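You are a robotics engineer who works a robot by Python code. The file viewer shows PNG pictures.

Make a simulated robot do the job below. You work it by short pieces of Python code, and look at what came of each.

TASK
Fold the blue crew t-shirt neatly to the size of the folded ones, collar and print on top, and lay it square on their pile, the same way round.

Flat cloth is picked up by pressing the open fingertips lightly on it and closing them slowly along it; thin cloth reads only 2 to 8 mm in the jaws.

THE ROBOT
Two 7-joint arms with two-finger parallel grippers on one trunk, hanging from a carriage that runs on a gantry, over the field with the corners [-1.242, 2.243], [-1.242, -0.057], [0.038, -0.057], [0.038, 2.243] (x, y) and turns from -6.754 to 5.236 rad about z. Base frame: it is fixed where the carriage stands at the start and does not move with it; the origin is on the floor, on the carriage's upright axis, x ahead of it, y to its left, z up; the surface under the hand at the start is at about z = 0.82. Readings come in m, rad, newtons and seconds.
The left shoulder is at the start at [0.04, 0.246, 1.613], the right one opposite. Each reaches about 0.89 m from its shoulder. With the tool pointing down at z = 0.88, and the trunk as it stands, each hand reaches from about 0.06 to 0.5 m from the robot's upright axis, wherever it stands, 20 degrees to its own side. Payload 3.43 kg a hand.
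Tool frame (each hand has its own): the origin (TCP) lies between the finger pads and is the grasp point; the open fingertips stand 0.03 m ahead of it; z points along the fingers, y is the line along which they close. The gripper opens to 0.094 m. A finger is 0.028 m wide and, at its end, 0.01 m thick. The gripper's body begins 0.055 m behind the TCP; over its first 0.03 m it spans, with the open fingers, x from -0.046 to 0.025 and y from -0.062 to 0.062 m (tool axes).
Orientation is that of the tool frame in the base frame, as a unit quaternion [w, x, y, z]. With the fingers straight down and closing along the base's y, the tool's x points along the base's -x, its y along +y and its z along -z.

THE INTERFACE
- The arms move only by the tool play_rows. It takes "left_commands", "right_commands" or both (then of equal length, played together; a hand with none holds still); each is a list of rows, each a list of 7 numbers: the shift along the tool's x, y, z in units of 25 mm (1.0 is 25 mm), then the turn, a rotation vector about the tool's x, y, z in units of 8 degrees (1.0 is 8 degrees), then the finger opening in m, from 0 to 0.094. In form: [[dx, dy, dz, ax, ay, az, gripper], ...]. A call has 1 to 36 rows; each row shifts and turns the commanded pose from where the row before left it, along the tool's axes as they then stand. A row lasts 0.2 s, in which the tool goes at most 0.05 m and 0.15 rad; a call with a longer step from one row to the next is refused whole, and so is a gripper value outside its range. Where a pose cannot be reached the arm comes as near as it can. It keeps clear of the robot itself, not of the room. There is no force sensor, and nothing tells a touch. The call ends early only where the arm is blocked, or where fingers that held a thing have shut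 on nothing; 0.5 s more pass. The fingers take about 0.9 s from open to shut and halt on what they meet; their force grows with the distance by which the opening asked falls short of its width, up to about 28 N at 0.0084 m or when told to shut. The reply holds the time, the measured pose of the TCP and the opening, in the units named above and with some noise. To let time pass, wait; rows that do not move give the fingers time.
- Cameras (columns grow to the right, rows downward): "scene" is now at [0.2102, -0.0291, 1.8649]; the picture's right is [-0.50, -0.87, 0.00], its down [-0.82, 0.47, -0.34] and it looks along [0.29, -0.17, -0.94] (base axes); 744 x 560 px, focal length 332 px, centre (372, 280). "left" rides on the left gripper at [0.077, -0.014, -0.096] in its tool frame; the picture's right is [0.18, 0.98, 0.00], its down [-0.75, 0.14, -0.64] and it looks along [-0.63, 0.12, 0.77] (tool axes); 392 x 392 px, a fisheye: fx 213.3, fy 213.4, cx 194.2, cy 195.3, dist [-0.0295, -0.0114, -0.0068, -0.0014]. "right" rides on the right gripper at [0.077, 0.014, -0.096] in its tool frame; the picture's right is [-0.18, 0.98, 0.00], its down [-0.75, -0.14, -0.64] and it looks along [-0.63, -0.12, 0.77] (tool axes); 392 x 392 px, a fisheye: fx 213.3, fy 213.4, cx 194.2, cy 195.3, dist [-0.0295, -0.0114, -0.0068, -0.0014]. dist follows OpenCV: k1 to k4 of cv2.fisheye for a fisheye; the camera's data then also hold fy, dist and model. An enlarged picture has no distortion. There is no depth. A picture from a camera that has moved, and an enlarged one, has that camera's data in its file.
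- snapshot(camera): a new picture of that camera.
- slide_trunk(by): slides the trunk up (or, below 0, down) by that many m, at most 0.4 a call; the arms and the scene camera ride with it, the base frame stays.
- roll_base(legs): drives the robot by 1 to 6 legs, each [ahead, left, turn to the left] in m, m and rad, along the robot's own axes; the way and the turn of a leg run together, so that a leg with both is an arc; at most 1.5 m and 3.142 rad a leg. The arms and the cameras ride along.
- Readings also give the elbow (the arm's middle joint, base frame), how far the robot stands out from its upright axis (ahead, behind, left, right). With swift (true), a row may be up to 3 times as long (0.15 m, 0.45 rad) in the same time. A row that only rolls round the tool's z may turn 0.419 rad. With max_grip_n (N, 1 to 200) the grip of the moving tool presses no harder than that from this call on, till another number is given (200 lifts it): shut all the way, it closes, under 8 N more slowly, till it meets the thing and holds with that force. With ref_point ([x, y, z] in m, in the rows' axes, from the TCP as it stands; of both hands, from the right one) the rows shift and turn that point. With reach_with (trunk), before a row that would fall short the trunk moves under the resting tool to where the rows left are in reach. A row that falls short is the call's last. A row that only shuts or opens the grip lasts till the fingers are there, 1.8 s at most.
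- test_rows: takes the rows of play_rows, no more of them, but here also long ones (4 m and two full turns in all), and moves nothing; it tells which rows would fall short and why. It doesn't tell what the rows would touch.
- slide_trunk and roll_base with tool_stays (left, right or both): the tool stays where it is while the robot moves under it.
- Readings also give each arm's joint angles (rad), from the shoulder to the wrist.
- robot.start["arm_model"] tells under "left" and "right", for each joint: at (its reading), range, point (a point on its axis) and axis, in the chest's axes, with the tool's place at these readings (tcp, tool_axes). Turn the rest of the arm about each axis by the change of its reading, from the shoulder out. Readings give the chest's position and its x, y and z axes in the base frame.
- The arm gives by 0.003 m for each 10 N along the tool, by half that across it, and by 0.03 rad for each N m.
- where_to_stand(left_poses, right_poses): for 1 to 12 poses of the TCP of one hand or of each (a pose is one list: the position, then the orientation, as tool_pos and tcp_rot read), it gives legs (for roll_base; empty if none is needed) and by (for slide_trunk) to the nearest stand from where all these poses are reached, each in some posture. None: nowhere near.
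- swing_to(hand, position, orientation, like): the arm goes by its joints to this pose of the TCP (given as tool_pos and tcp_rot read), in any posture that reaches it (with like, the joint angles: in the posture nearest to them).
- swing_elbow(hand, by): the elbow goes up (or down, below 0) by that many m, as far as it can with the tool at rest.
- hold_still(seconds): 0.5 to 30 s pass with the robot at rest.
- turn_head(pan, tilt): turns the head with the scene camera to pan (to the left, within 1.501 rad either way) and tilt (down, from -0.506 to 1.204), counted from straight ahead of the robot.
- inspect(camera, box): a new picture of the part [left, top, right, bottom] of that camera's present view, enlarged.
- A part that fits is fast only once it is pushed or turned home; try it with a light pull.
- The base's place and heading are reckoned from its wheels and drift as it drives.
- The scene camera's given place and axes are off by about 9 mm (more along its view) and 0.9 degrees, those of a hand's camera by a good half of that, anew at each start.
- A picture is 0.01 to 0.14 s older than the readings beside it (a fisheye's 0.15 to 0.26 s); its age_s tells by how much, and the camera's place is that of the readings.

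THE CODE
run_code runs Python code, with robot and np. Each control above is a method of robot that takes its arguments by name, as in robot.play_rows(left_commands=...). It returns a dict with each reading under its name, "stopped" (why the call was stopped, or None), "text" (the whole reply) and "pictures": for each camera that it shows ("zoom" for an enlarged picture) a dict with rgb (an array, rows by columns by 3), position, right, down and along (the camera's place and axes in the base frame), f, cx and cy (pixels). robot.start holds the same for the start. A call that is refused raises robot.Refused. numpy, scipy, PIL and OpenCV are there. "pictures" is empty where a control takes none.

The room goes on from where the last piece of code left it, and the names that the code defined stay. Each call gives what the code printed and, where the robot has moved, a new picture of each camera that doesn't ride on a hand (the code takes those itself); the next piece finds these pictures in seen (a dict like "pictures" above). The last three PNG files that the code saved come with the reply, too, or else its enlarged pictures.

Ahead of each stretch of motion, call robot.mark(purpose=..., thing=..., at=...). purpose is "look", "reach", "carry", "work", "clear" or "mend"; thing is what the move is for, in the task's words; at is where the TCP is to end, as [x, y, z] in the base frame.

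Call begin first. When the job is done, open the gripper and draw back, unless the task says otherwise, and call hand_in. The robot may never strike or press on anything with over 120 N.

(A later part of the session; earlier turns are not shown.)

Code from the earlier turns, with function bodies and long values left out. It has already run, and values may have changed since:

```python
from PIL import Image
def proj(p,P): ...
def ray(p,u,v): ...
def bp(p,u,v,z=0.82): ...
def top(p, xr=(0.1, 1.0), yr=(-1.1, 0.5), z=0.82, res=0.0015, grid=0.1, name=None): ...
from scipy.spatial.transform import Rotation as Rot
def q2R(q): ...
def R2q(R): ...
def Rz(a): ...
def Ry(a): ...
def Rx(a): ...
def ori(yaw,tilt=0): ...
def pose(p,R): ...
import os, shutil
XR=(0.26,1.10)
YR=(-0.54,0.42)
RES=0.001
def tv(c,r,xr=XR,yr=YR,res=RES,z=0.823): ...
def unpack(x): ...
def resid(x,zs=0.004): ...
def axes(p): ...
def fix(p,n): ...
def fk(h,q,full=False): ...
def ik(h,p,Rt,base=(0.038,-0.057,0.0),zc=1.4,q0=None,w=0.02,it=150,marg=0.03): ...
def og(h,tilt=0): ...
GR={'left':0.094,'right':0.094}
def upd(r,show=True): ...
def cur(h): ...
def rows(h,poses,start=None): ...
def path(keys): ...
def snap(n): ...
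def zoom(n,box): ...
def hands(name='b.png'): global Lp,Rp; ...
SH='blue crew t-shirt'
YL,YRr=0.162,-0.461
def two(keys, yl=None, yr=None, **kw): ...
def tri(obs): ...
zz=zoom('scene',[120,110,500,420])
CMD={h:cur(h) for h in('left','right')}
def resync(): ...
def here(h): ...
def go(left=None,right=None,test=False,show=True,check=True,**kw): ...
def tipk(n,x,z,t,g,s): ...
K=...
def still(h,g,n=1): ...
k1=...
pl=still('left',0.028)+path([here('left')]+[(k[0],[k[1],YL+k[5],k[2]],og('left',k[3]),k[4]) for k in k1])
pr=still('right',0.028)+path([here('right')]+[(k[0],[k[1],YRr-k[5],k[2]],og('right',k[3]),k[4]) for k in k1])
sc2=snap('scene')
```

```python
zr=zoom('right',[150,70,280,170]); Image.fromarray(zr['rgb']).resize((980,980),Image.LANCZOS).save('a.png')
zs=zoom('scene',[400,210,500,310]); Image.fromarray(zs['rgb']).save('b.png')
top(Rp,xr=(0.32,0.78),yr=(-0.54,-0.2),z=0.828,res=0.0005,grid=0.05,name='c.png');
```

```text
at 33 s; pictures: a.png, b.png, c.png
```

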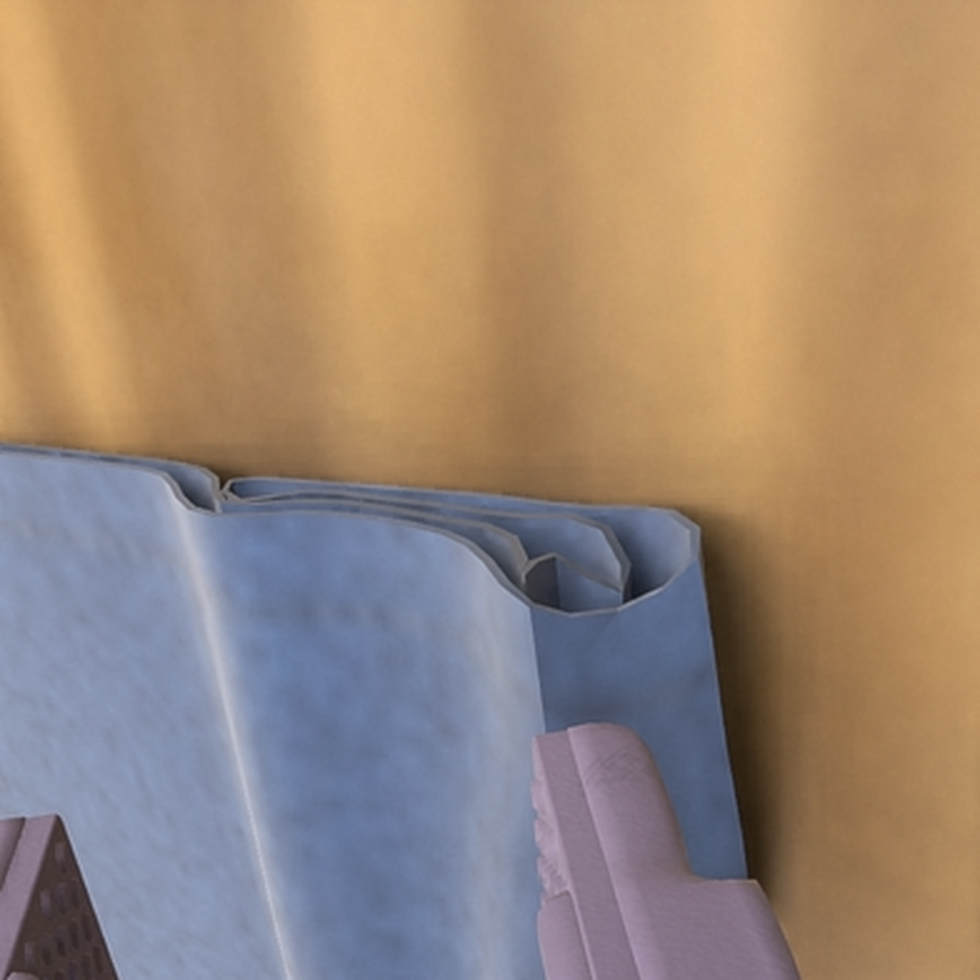

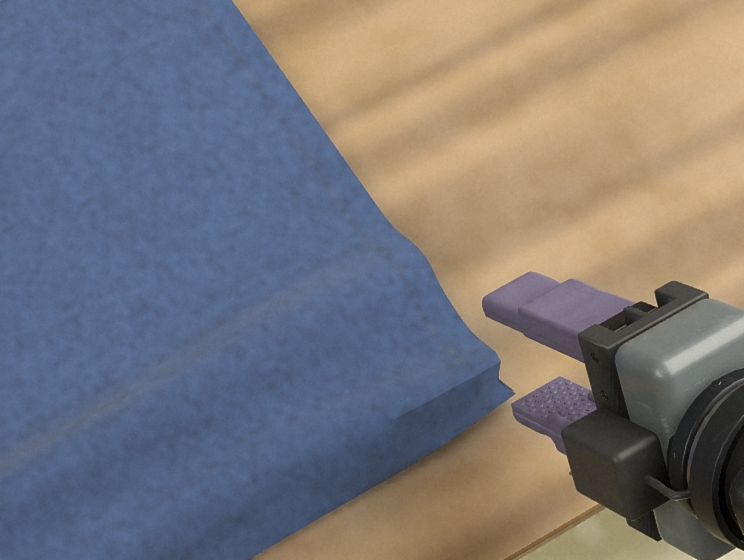

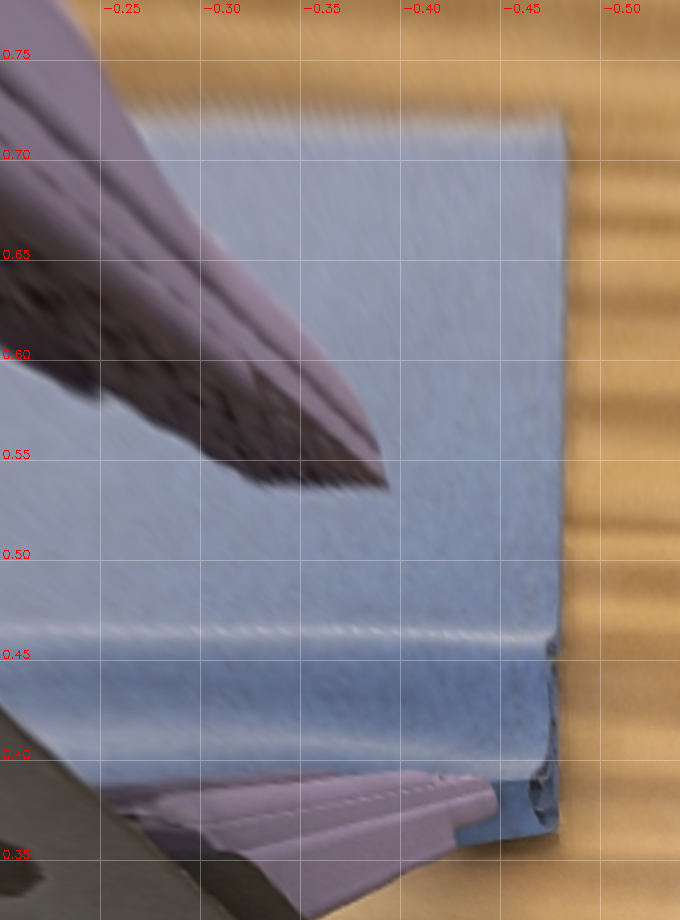

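```python
YL,YRr=0.161,-0.459
robot.mark(purpose='reach',thing=SH+': far fold line',at=[0.628,0.161,0.851])
K=[tipk(7,0.56,0.885,12,0.066,0.0),tipk(11,0.626,0.848,0,0.066,0.0),tipk(13,0.628,0.829,0,0.066,0.0),tipk(15,0.628,0.8203,0,0.066,0.0)]
two(K); hands('b.png')
a=top(Lp,xr=(0.44,0.78),yr=(-0.02,0.28),z=0.824,res=0.0005,grid=0.05,name='a.png')
b=top(Rp,xr=(0.44,0.78),yr=(-0.56,-0.26),z=0.824,res=0.0005,grid=0.05,name='c.png')
Image.fromarray(np.hstack([np.array(Image.open('a.png')),np.array(Image.open('c.png'))[:a.shape[0]]])).save('a.png'); os.remove('c.png')
```

```text
left_commands 15 max step 0.035 m 0.075 rad
right_commands 15 max step 0.035 m 0.075 rad
t 35.9 stopped None
  left [0.6306, 0.1616, 0.8527] [-0.001, 0.706, 0.708, 0.001] 0.0655 [0.719, 0.117, -0.29, 0.583, -0.747, -1.164, -0.717]
  right [0.6305, -0.4602, 0.8524] [0.001, -0.706, 0.708, -0.003] 0.0663 [0.712, 0.271, 0.07, 0.494, -0.435, -1.196, -1.393]
  base [0.0351, -0.0571, -0.001] chest [0.036, -0.0552, 1.4188]
   left off [0.0026 0.0006 0.0024] deg 0.23
   right off [ 0.0025 -0.0012  0.0021] deg 0.40
at 36 s; pictures: scene, b.png, a.png
```

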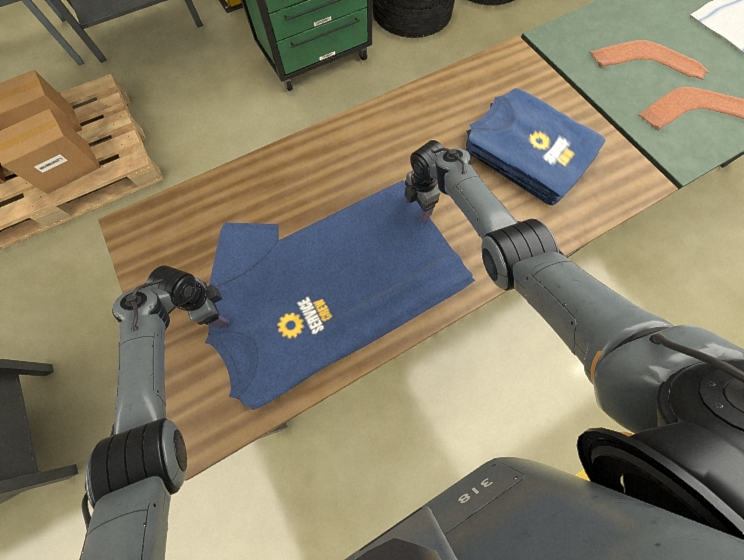

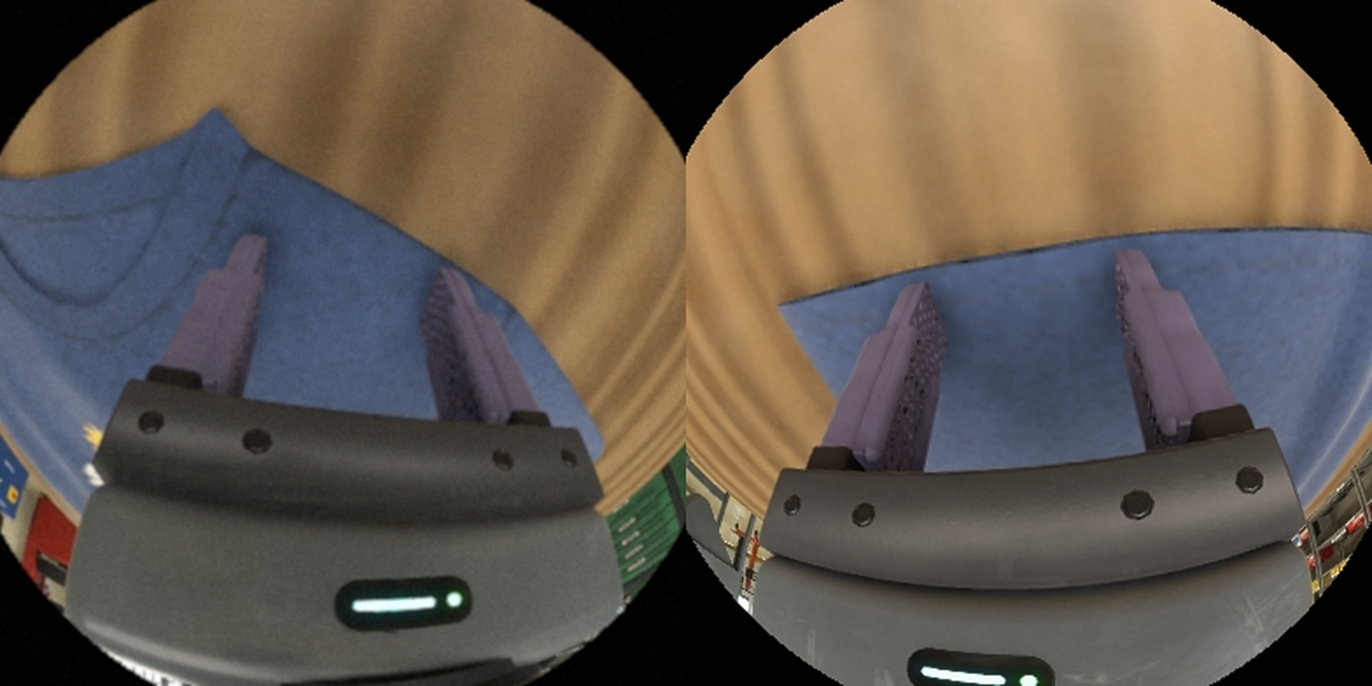

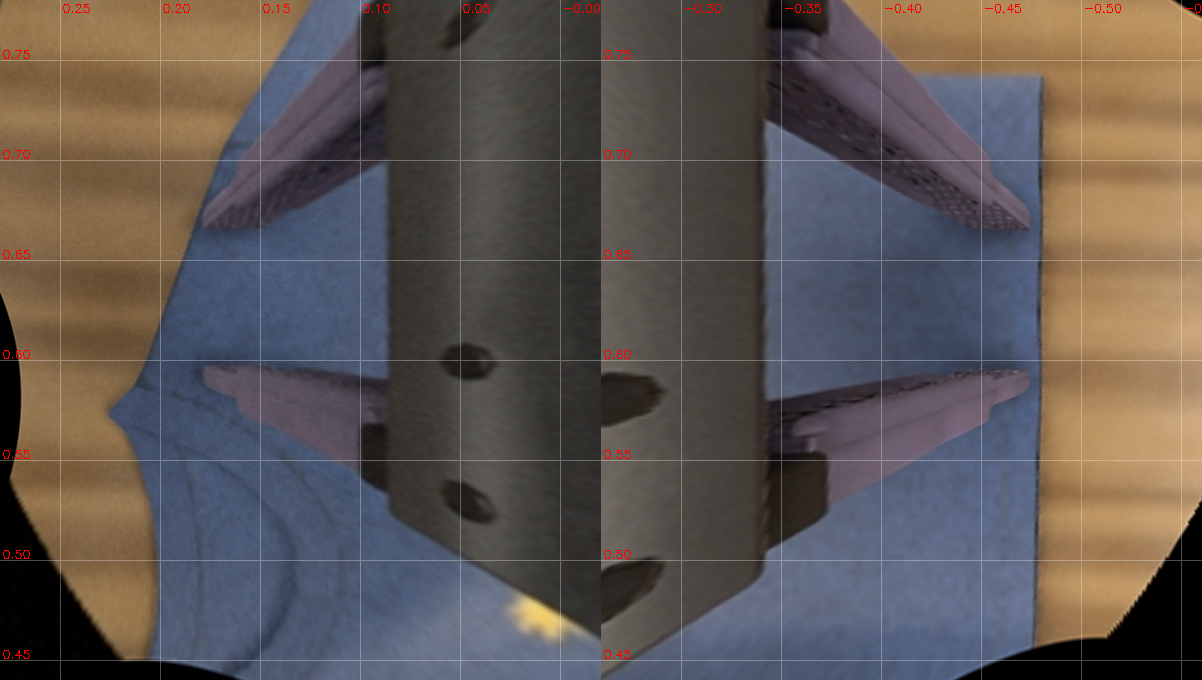

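```python
gs=np.linspace(0.066,0.012,10)[1:]
def pin(h,y): return [(np.array([0.628-(0.066-g)/2,y,0.8505]),og(h),g) for g in gs]+[(np.array([0.600,y,0.8505]),og(h),0.0)]*2
go(pin('left',YL),pin('right',YRr)); hands('b.png')
Image.fromarray(zoom('scene',[150,150,530,460])['rgb']).save('a.png')
```

```text
left_commands 11 max step 0.003 m 0.000 rad
right_commands 11 max step 0.003 m 0.000 rad
t 38.9 stopped None
  left [0.6049, 0.1613, 0.853] [0.001, 0.707, 0.707, 0.0] 0.0047 [0.604, 0.145, -0.244, 0.777, -0.867, -1.232, -0.609]
  right [0.6045, -0.4599, 0.8525] [0.003, -0.706, 0.708, -0.006] 0.0043 [0.557, 0.269, 0.141, 0.742, -0.555, -1.285, -1.295]
  base [0.0351, -0.0571, -0.001] chest [0.0364, -0.0552, 1.4185]
   left off [0.0049 0.0003 0.0025] deg 0.11
   right off [ 0.0045 -0.0009  0.002 ] deg 0.79
at 39 s; pictures: scene, b.png, a.png
```

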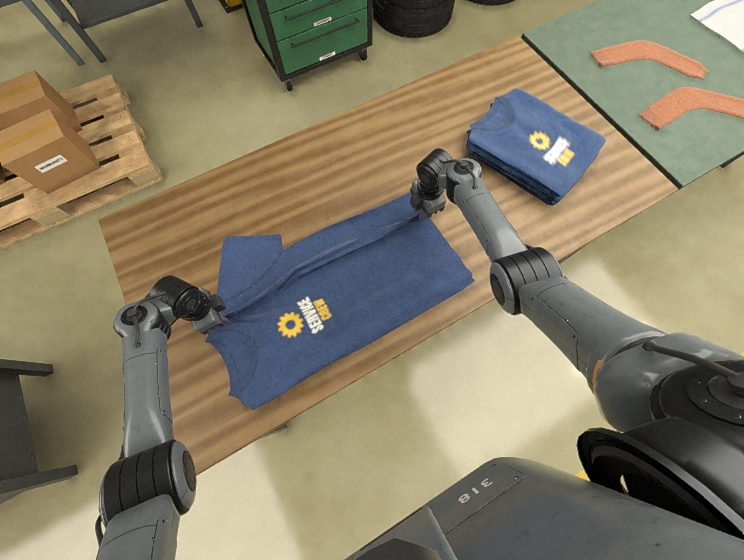

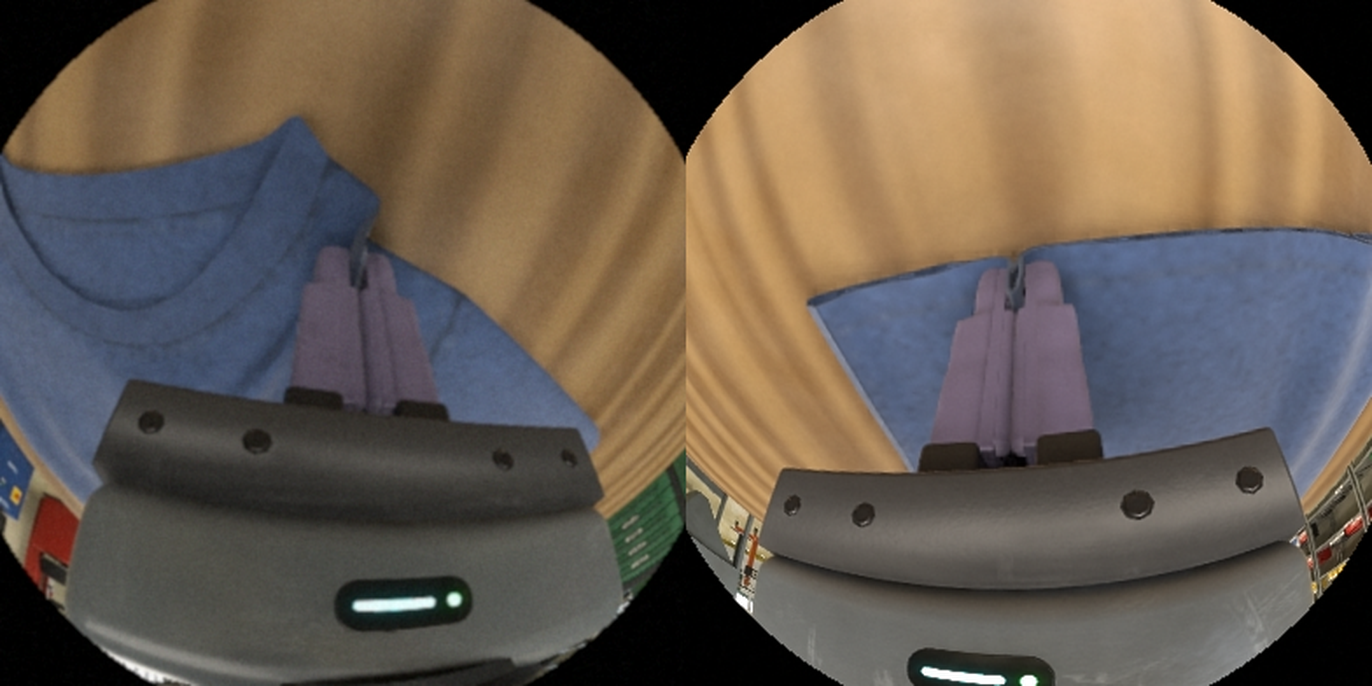

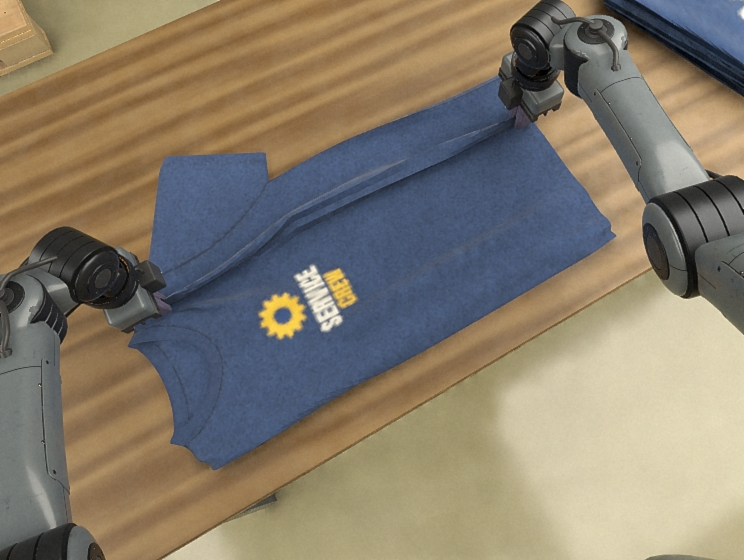

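```python
robot.mark(purpose='work',thing=SH+': fold the far side under',at=[0.606,0.161,0.87])
KU=[tipk(3,0.588,0.862,0,0,0.001),tipk(9,0.51,0.968,8,0,0.003),tipk(14,0.43,1.045,22,0,0.003),tipk(18,0.385,1.08,30,0,0.003)]
KD=[tipk(21,0.415,1.045,20,0,0.003),tipk(26,0.475,0.982,-3,0,0.003),tipk(31,0.535,0.915,-22,0,0.003),tipk(33,0.567,0.878,-19,0,0.003),tipk(36,0.602,0.84,-8,0,0.002)]
r=two(KU+KD,test=True)
```

```text
left_commands 36 max step 0.025 m 0.080 rad
right_commands 36 max step 0.025 m 0.080 rad
left hand would fall short: row 17, 18, 32, 33 (row 17: joint 4, 5 at its end (1 is at the shoulder); short by 0.01 m and 0.017 rad; another posture of the arm reaches the last pose; with reach_with the robot looks for a place from which the rows are in reach)
at 39 s; pictures: scene
```

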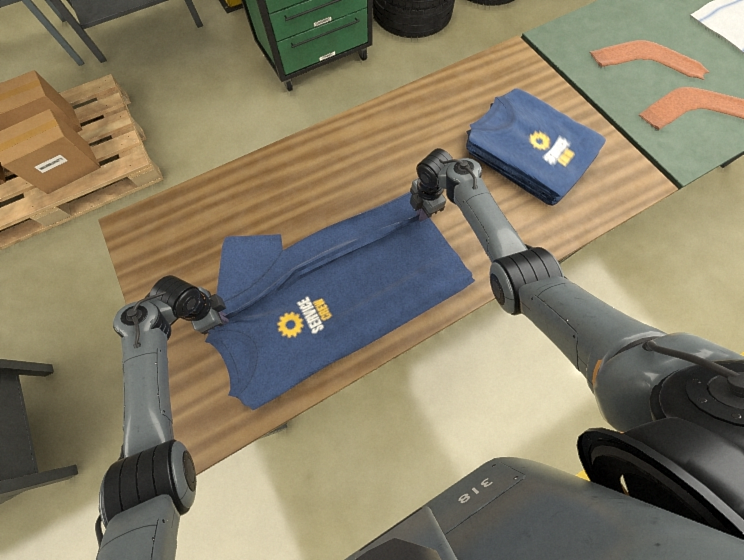

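```python
import io,contextlib
def q_(f,*a,**k):
    with contextlib.redirect_stdout(io.StringIO()): r=f(*a,**k)
    return r['text'][:230]
for xt,tt,tn in ((0.385,22,-18),(0.39,22,-20),(0.39,18,-16),(0.395,24,-14),(0.385,15,-12)):
    KU=[tipk(3,0.588,0.862,0,0,0.001),tipk(9,0.51,0.968,6,0,0.003),tipk(14,0.43,1.045,tt*0.75,0,0.003),tipk(18,xt,1.08,tt,0,0.003)]
    KD=[tipk(21,0.418,1.045,tt*0.7,0,0.003),tipk(26,0.475,0.982,-3,0,0.003),tipk(31,0.535,0.915,tn,0,0.003),tipk(33,0.567,0.878,tn*0.9,0,0.003),tipk(36,0.602,0.84,-8,0,0.002)]
    print(xt,tt,tn,q_(two,KU+KD,test=True))
```

```text
0.385 22 -18 left hand would fall short: row 18 (row 18: joint 4, 5 at its end (1 is at the shoulder); short by 0.003 m and 0.017 rad; another posture of the arm reaches the last pose; with reach_with the robot looks for a place from which the
0.39 22 -20 every row is in reach
0.39 18 -16 every row is in reach
0.395 24 -14 every row is in reach
0.385 15 -12 every row is in reach
at 39 s; pictures: scene
```

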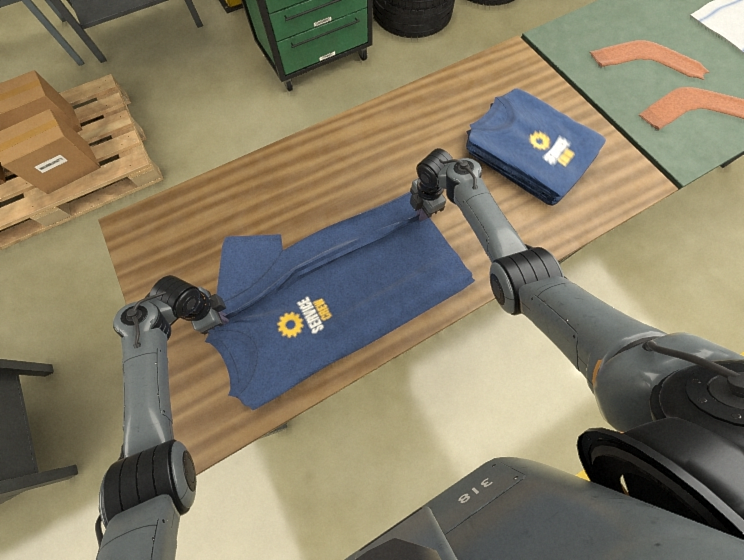

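```python
KU=[tipk(3,0.588,0.862,0,0,0.001),tipk(9,0.51,0.968,6,0,0.003),tipk(14,0.43,1.045,11,0,0.003),tipk(18,0.385,1.08,15,0,0.003)]
two(KU); hands('b.png')
zz=zoom('scene',[150,170,560,500]); Image.fromarray(zz['rgb']).save('a.png')
zl=zoom('left',[100,40,310,250]); zr=zoom('right',[80,40,290,250])
Image.fromarray(np.hstack([zl['rgb'],zr['rgb']])).resize((1568,784),Image.LANCZOS).save('c.png')
```

```text
left_commands 18 max step 0.024 m 0.017 rad
right_commands 18 max step 0.024 m 0.017 rad
t 46.9 stopped None
  left [0.3775, 0.1635, 1.1086] [0.09, 0.701, 0.702, 0.092] 0.0043 [1.775, 0.881, -2.019, 2.468, -1.281, -0.4, 1.536]
  right [0.3776, -0.461, 1.1075] [0.091, -0.699, 0.703, -0.093] 0.0043 [0.775, 1.614, -0.993, 2.327, -1.187, -0.297, 0.674]
  base [0.0351, -0.0571, -0.001] chest [0.0357, -0.0551, 1.4179]
   left off [ 0.0003 -0.0005 -0.0004] deg 0.28
   right off [ 0.0004  0.001  -0.0015] deg 0.37
at 49 s; pictures: scene, b.png, a.png, c.png
```

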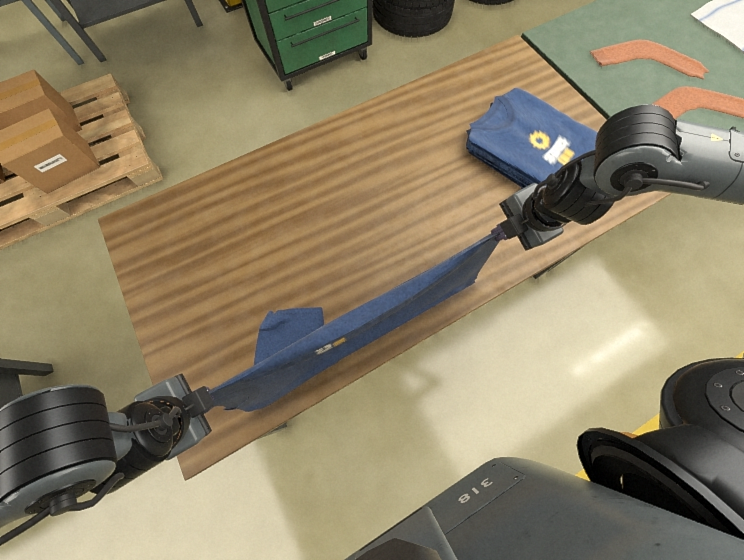

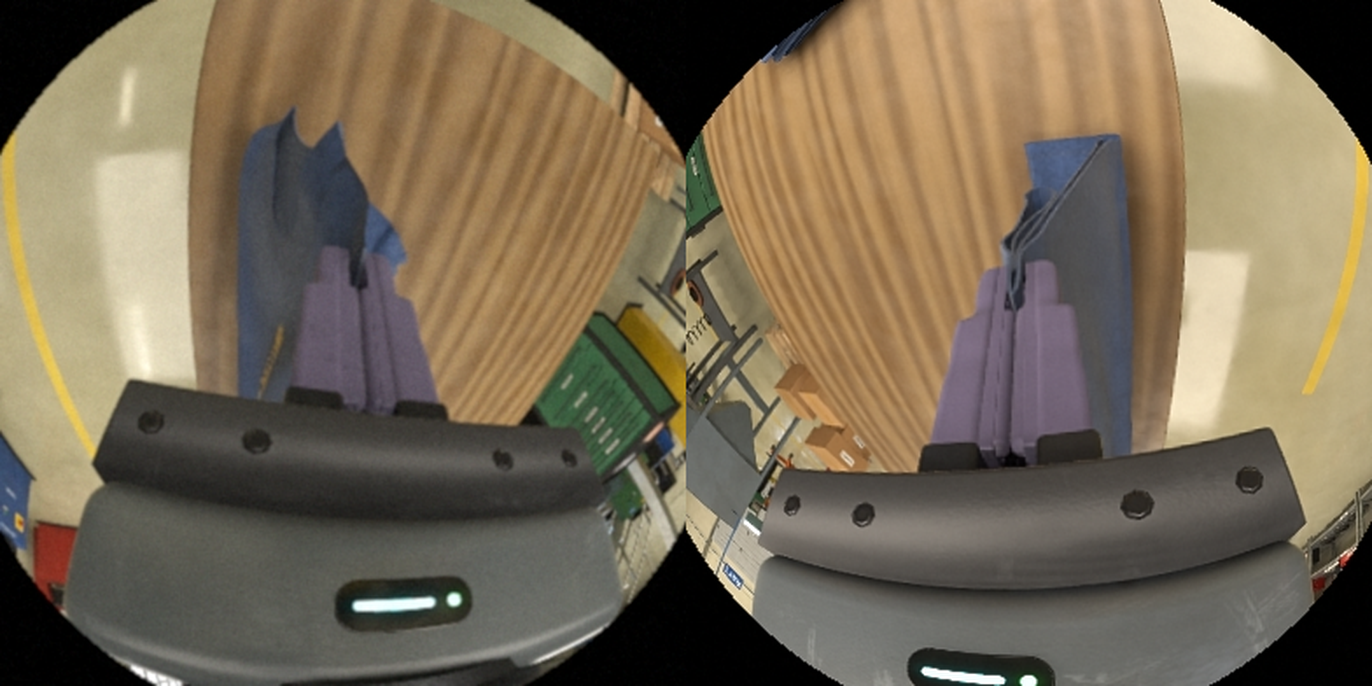

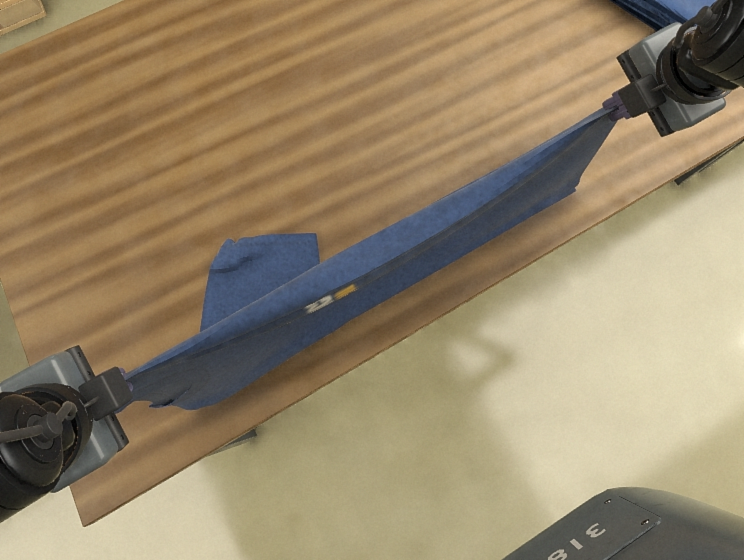

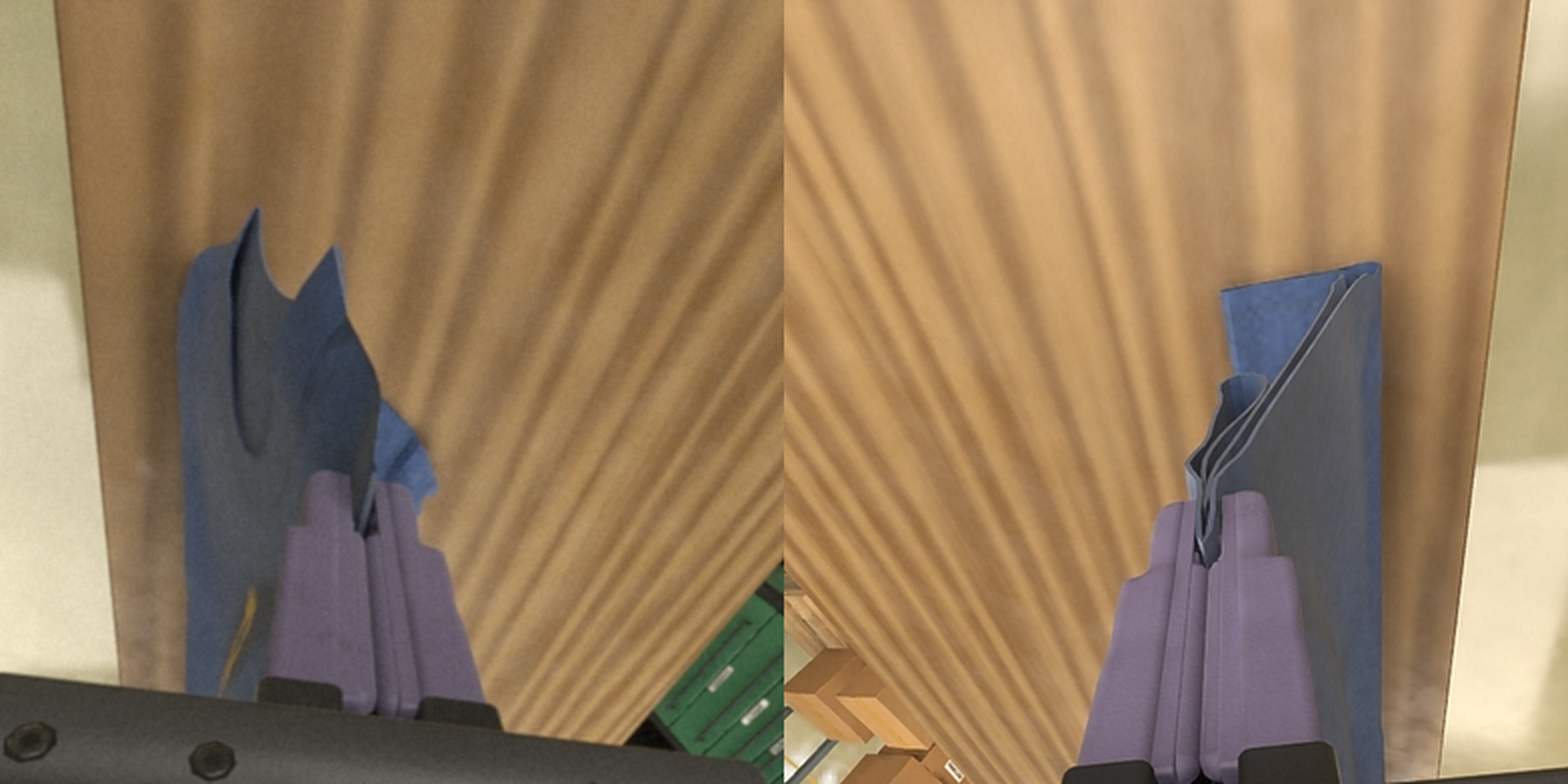

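```python
print(bp(zz,228,240,0.825),bp(zz,317,234,0.825))
print('hem near panel',bp(Rp,(1026-686)/1.75,143/1.75,0.824),bp(Rp,(1118-686)/1.75,136/1.75,0.835))
z3=zoom('scene',[225,290,345,420]); Image.fromarray(z3['rgb']).save('a.png')
KD=[tipk(4,0.42,1.045,8,0,0.003),tipk(9,0.477,0.982,-8,0,0.003),tipk(15,0.535,0.915,-24,0,0.003),tipk(18,0.567,0.878,-20,0,0.003),tipk(22,0.602,0.842,-10,0,0.002)]
two(KD,test=True)
```

```text
[0.5614 0.0428 0.825 ] [ 0.501  -0.0812  0.825 ]
hem near panel [ 0.4514 -0.4763  0.824 ] [ 0.3589 -0.4768  0.835 ]
left_commands 22 max step 0.019 m 0.056 rad
right_commands 22 max step 0.019 m 0.056 rad
right hand would fall short: row 16, 17, 18 (row 16: joint 3 at its end (1 is at the shoulder); short by 0.007 m and 0.0 rad; another posture of the arm reaches the last pose; with reach_with the robot looks for a place from which the rows are in reach)
at 49 s; pictures: scene, a.png
```

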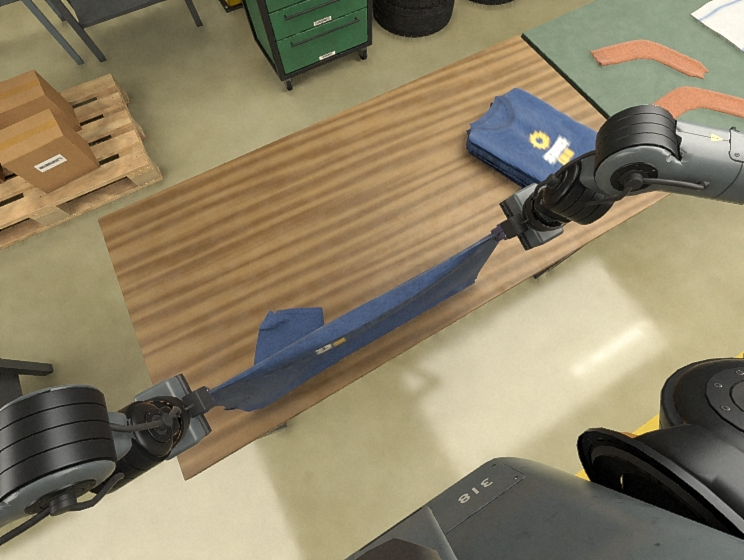

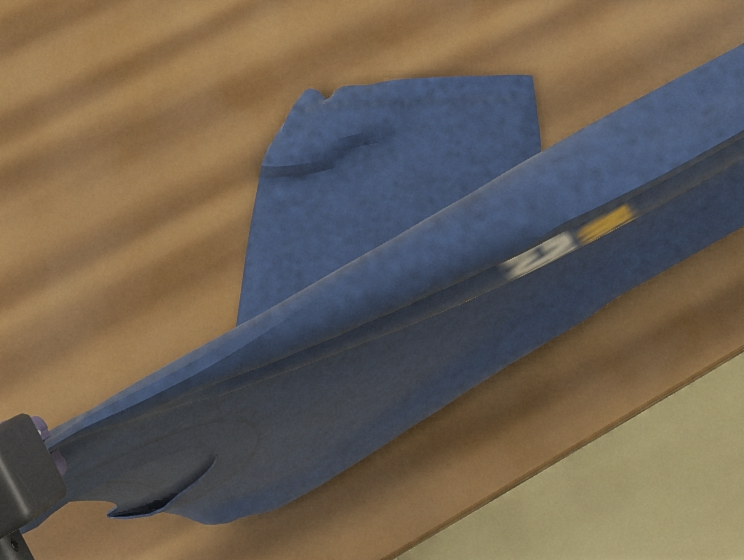

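```python
for tn in (-22,-20,-18,-16):
    KD=[tipk(4,0.422,1.045,8,0,0.003),tipk(9,0.479,0.982,-7,0,0.003),tipk(15,0.535,0.915,tn,0,0.003),tipk(18,0.567,0.878,tn*0.8,0,0.003),tipk(22,0.600,0.842,-8,0,0.002)]
    t_=q_(two,KD,test=True); print(tn,t_)
    if 'every row' in t_: break
pl=path([here('left')]+[(k[0],[k[1],YL+k[5],k[2]],og('left',k[3]),k[4]) for k in KD])
pr=path([here('right')]+[(k[0],[k[1],YRr-k[5],k[2]],og('right',k[3]),k[4]) for k in KD])
go(pl[:14],pr[:14])
zl=zoom('left',[100,40,310,250]); zr=zoom('right',[80,40,290,250])
Image.fromarray(np.hstack([zl['rgb'],zr['rgb']])).resize((1568,784),Image.LANCZOS).save('c.png')
zz=zoom('scene',[150,150,530,460]); Image.fromarray(zz['rgb']).save('a.png')
```

```text
-22 right hand would fall short: row 18 (row 18: joint 3 at its end (1 is at the shoulder); short by 0.008 m and 0.017 rad; another posture of the arm reaches the last pose; with reach_with the robot looks for a place from which the r
-20 every row is in reach
left_commands 14 max step 0.019 m 0.052 rad
right_commands 14 max step 0.019 m 0.052 rad
t 51.8 stopped None
  left [0.5366, 0.1644, 0.9545] [-0.109, 0.699, 0.699, -0.109] 0.0043 [1.452, 0.344, -2.136, 1.101, -1.196, 0.382, 0.778]
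  right [0.5369, -0.4618, 0.954] [-0.109, -0.698, 0.7, 0.106] 0.0043 [1.332, 0.604, -1.922, 0.845, -1.37, 0.244, 0.258]
  base [0.0351, -0.0571, -0.001] chest [0.0356, -0.0551, 1.4185]
   left off [ 0.0014  0.0004 -0.0003] deg 0.11
   right off [ 0.0017  0.0002 -0.0008] deg 0.45
at 53 s; pictures: scene, c.png, a.png
```

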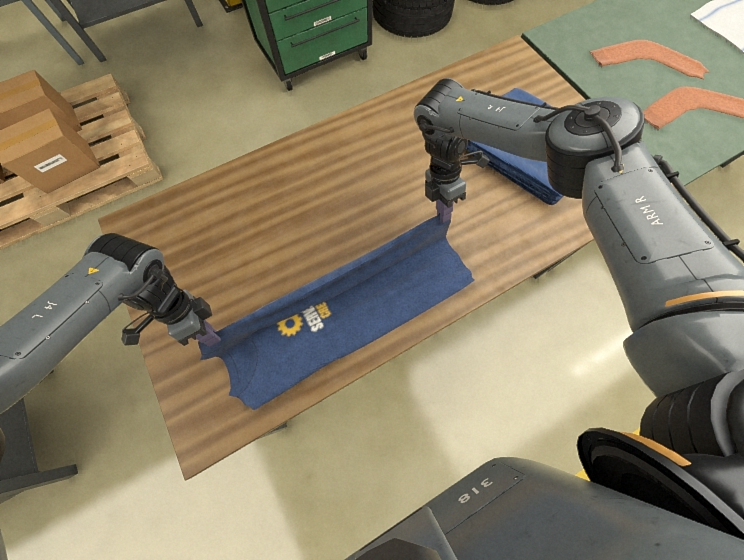

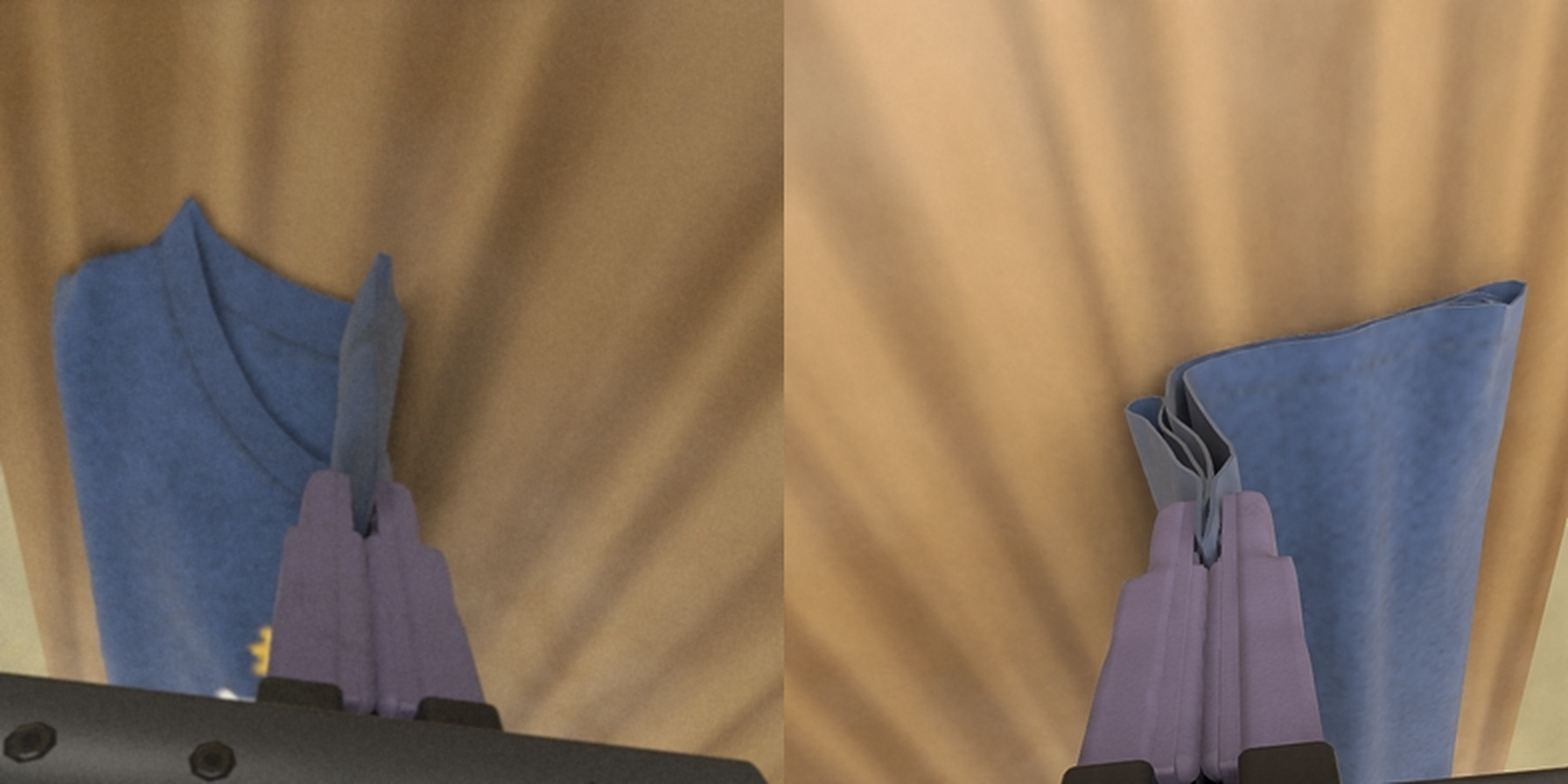

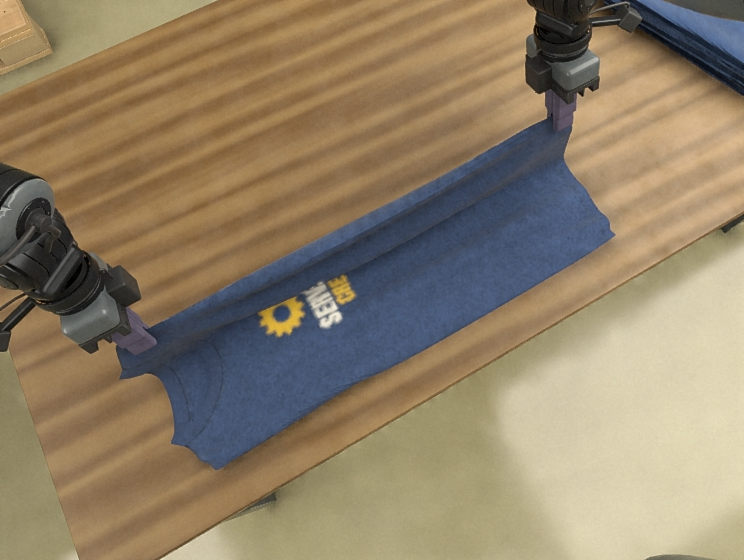

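```python
def by(p,u,v,y):
    D=ray(p,u,v); o=p['position']; return o+D*(y-o[1])/D[1]
for y in(-0.474,-0.478,-0.482): print(by(zr,171.5,204,y), by(zr,(1175-784)/2,375/2,y))
for z in (0.825,0.835,0.845): print(bp(zr,171.5,204,z))
for n,(x,z,t) in enumerate([(0.55,0.905,-20),(0.57,0.888,-16)]): pass
```

```text
[ 0.5346 -0.474   0.836 ] [ 0.5102 -0.474   0.8122]
[ 0.5354 -0.478   0.8494] [ 0.5126 -0.478   0.827 ]
[ 0.5363 -0.482   0.8627] [ 0.515  -0.482   0.8419]
[ 0.5339 -0.4707  0.825 ]
[ 0.5345 -0.4737  0.835 ]
[ 0.5352 -0.4767  0.845 ]
at 53 s; pictures: none, as the robot has not moved
```

```python
for tn in (-24,-22,-20,-18,-16,-14):
    KD=[tipk(3,0.543,0.903,tn,0,0.003),tipk(6,0.566,0.894,tn*0.9,0,0.003),tipk(9,0.586,0.884,tn*0.75,0,0.003)]
    KE=[tipk(12,0.598,0.864,tn*0.55,0,0.003),tipk(15,0.602,0.843,tn*0.35,0,0.002)]
    t_=q_(two,KD+KE,test=True); print(tn,t_)
    if 'every row' in t_: break
two(KD)
zl=zoom('left',[100,40,310,250]); zr=zoom('right',[80,40,290,250])
Image.fromarray(np.hstack([zl['rgb'],zr['rgb']])).resize((1568,784),Image.LANCZOS).save('c.png')
zz=zoom('scene',[150,150,530,460]); Image.fromarray(zz['rgb']).save('a.png')
```

```text
-24 right hand would fall short: row 3, 4, 5, 6 (row 3: joint 3 at its end (1 is at the shoulder); short by 0.004 m and 0.017 rad; another posture of the arm reaches the last pose; with reach_with the robot looks for a place from whic
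-22 right hand would fall short: row 5, 6, 8 (row 5: joint 3 at its end (1 is at the shoulder); short by 0.009 m and 0.017 rad; another posture of the arm reaches the last pose; with reach_with the robot looks for a place from which t
-20 right hand would fall short: row 9 (row 9: joint 3 at its end (1 is at the shoulder); short by 0.008 m and 0.017 rad; another posture of the arm reaches the last pose; with reach_with the robot looks for a place from which the row
-18 every row is in reach
left_commands 9 max step 0.011 m 0.016 rad
right_commands 9 max step 0.011 m 0.016 rad
t 55.0 stopped None
  left [0.5943, 0.1647, 0.9131] [-0.084, 0.702, 0.703, -0.083] 0.0043 [1.33, 0.119, -2.271, 0.62, -1.11, 0.548, 0.635]
  right [0.5942, -0.4619, 0.9128] [-0.084, -0.7, 0.704, 0.081] 0.0043 [1.237, 0.253, -2.506, 0.305, -1.038, 0.843, 0.351]
  base [0.0351, -0.057, -0.001] chest [0.0357, -0.0551, 1.4181]
   left off [ 0.0013  0.0007 -0.0001] deg 0.13
   right off [ 0.0012  0.0001 -0.0004] deg 0.42
at 55 s; pictures: scene, c.png, a.png
```

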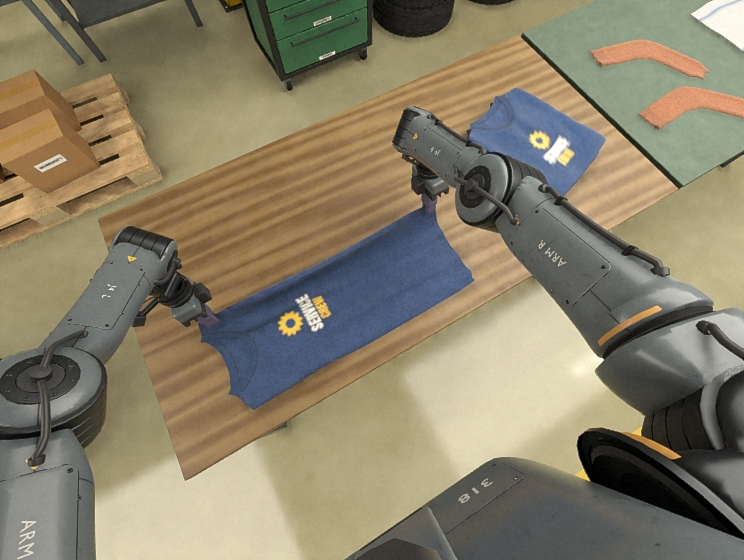

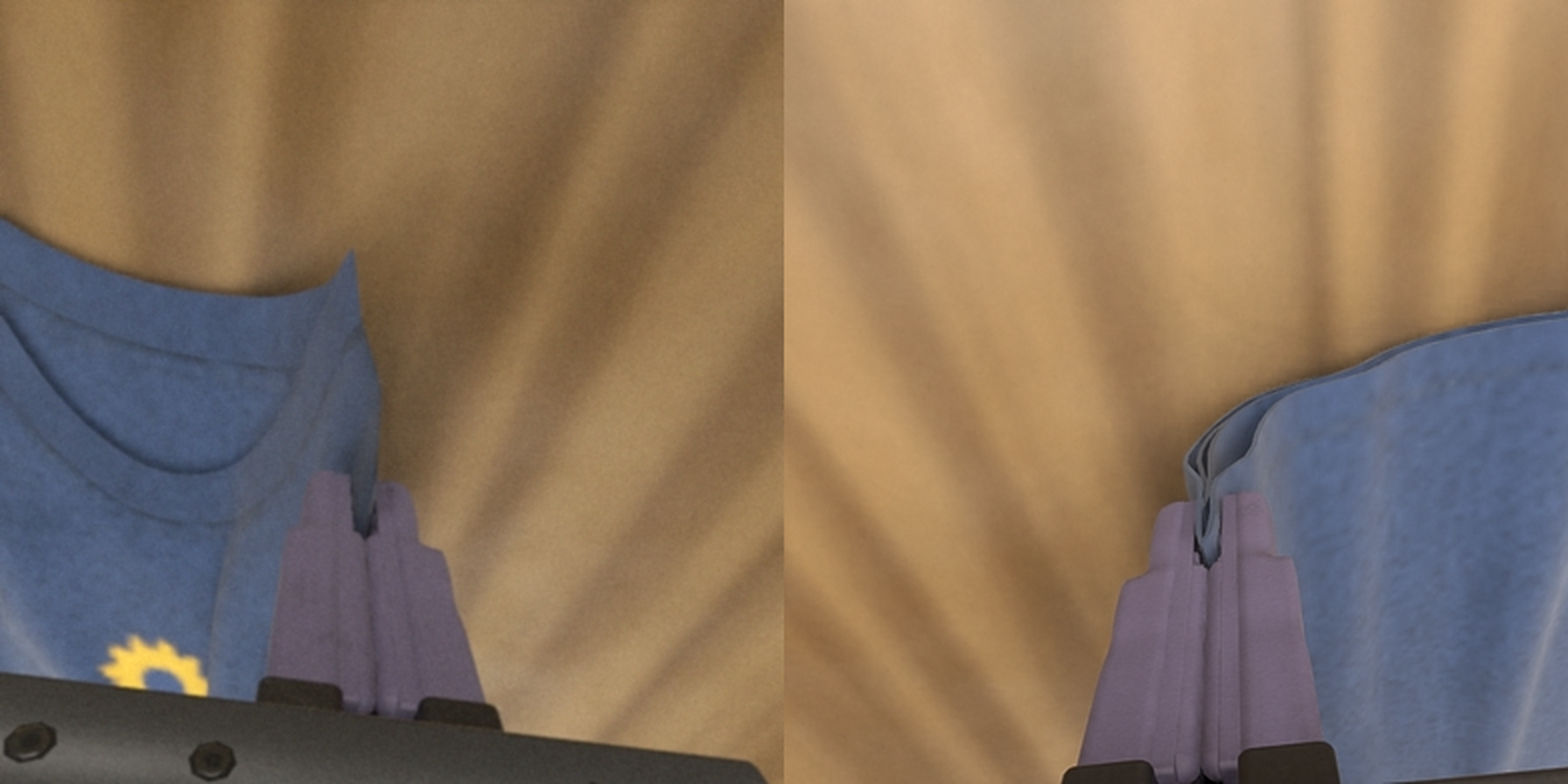

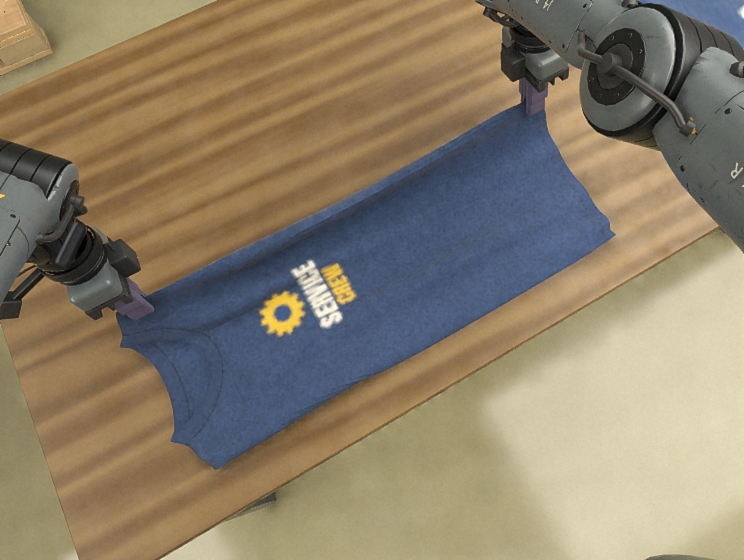

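```python
KE=[tipk(3,0.598,0.864,-10,0,0.003),tipk(6,0.604,0.843,-6,0,0.002)]
two(KE,show=False)
robot.mark(purpose='clear',thing=SH,at=[0.62,0.163,0.93])
GR['left']=GR['right']=0.05
k1=[tipk(3,0.622,0.856,-1,0.055,0.002),tipk(7,0.626,0.905,5,0.06,0.002)]
pl=still('left',0.05)+path([here('left')]+[(k[0],[k[1],YL+k[5],k[2]],og('left',k[3]),k[4]) for k in k1])
pr=still('right',0.05)+path([here('right')]+[(k[0],[k[1],YRr-k[5],k[2]],og('right',k[3]),k[4]) for k in k1])
go(pl,pr)
hands('b.png')
zz=zoom('scene',[150,150,530,460]); Image.fromarray(zz['rgb']).save('a.png')
top(zz,xr=(0.28,0.75),yr=YR,z=0.832,res=0.0008,grid=0.05,name='c.png');
```

```text
left_commands 6 max step 0.008 m 0.023 rad
right_commands 6 max step 0.008 m 0.023 rad
   left off [ 0.0008  0.0006 -0.0002] deg 0.18
   right off [ 0.0014 -0.0006 -0.0007] deg 0.30
left_commands 8 max step 0.016 m 0.029 rad
right_commands 8 max step 0.016 m 0.029 rad
t 60.7 stopped None
  left [0.6238, 0.1642, 0.9347] [0.029, 0.706, 0.707, 0.033] 0.0601 [1.412, 0.377, -2.089, 1.082, -0.93, 0.059, 0.789]
  right [0.6244, -0.4614, 0.9345] [0.032, -0.705, 0.707, -0.035] 0.0605 [1.323, 0.661, -1.93, 0.927, -0.953, 0.101, 0.353]
  base [0.0351, -0.0571, -0.001] chest [0.0358, -0.0551, 1.419]
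   left off [ 0.0004  0.0012 -0.0002] deg 0.33
   right off [ 0.001  -0.0004 -0.0004] deg 0.52
at 61 s; pictures: scene, b.png, a.png, c.png
```

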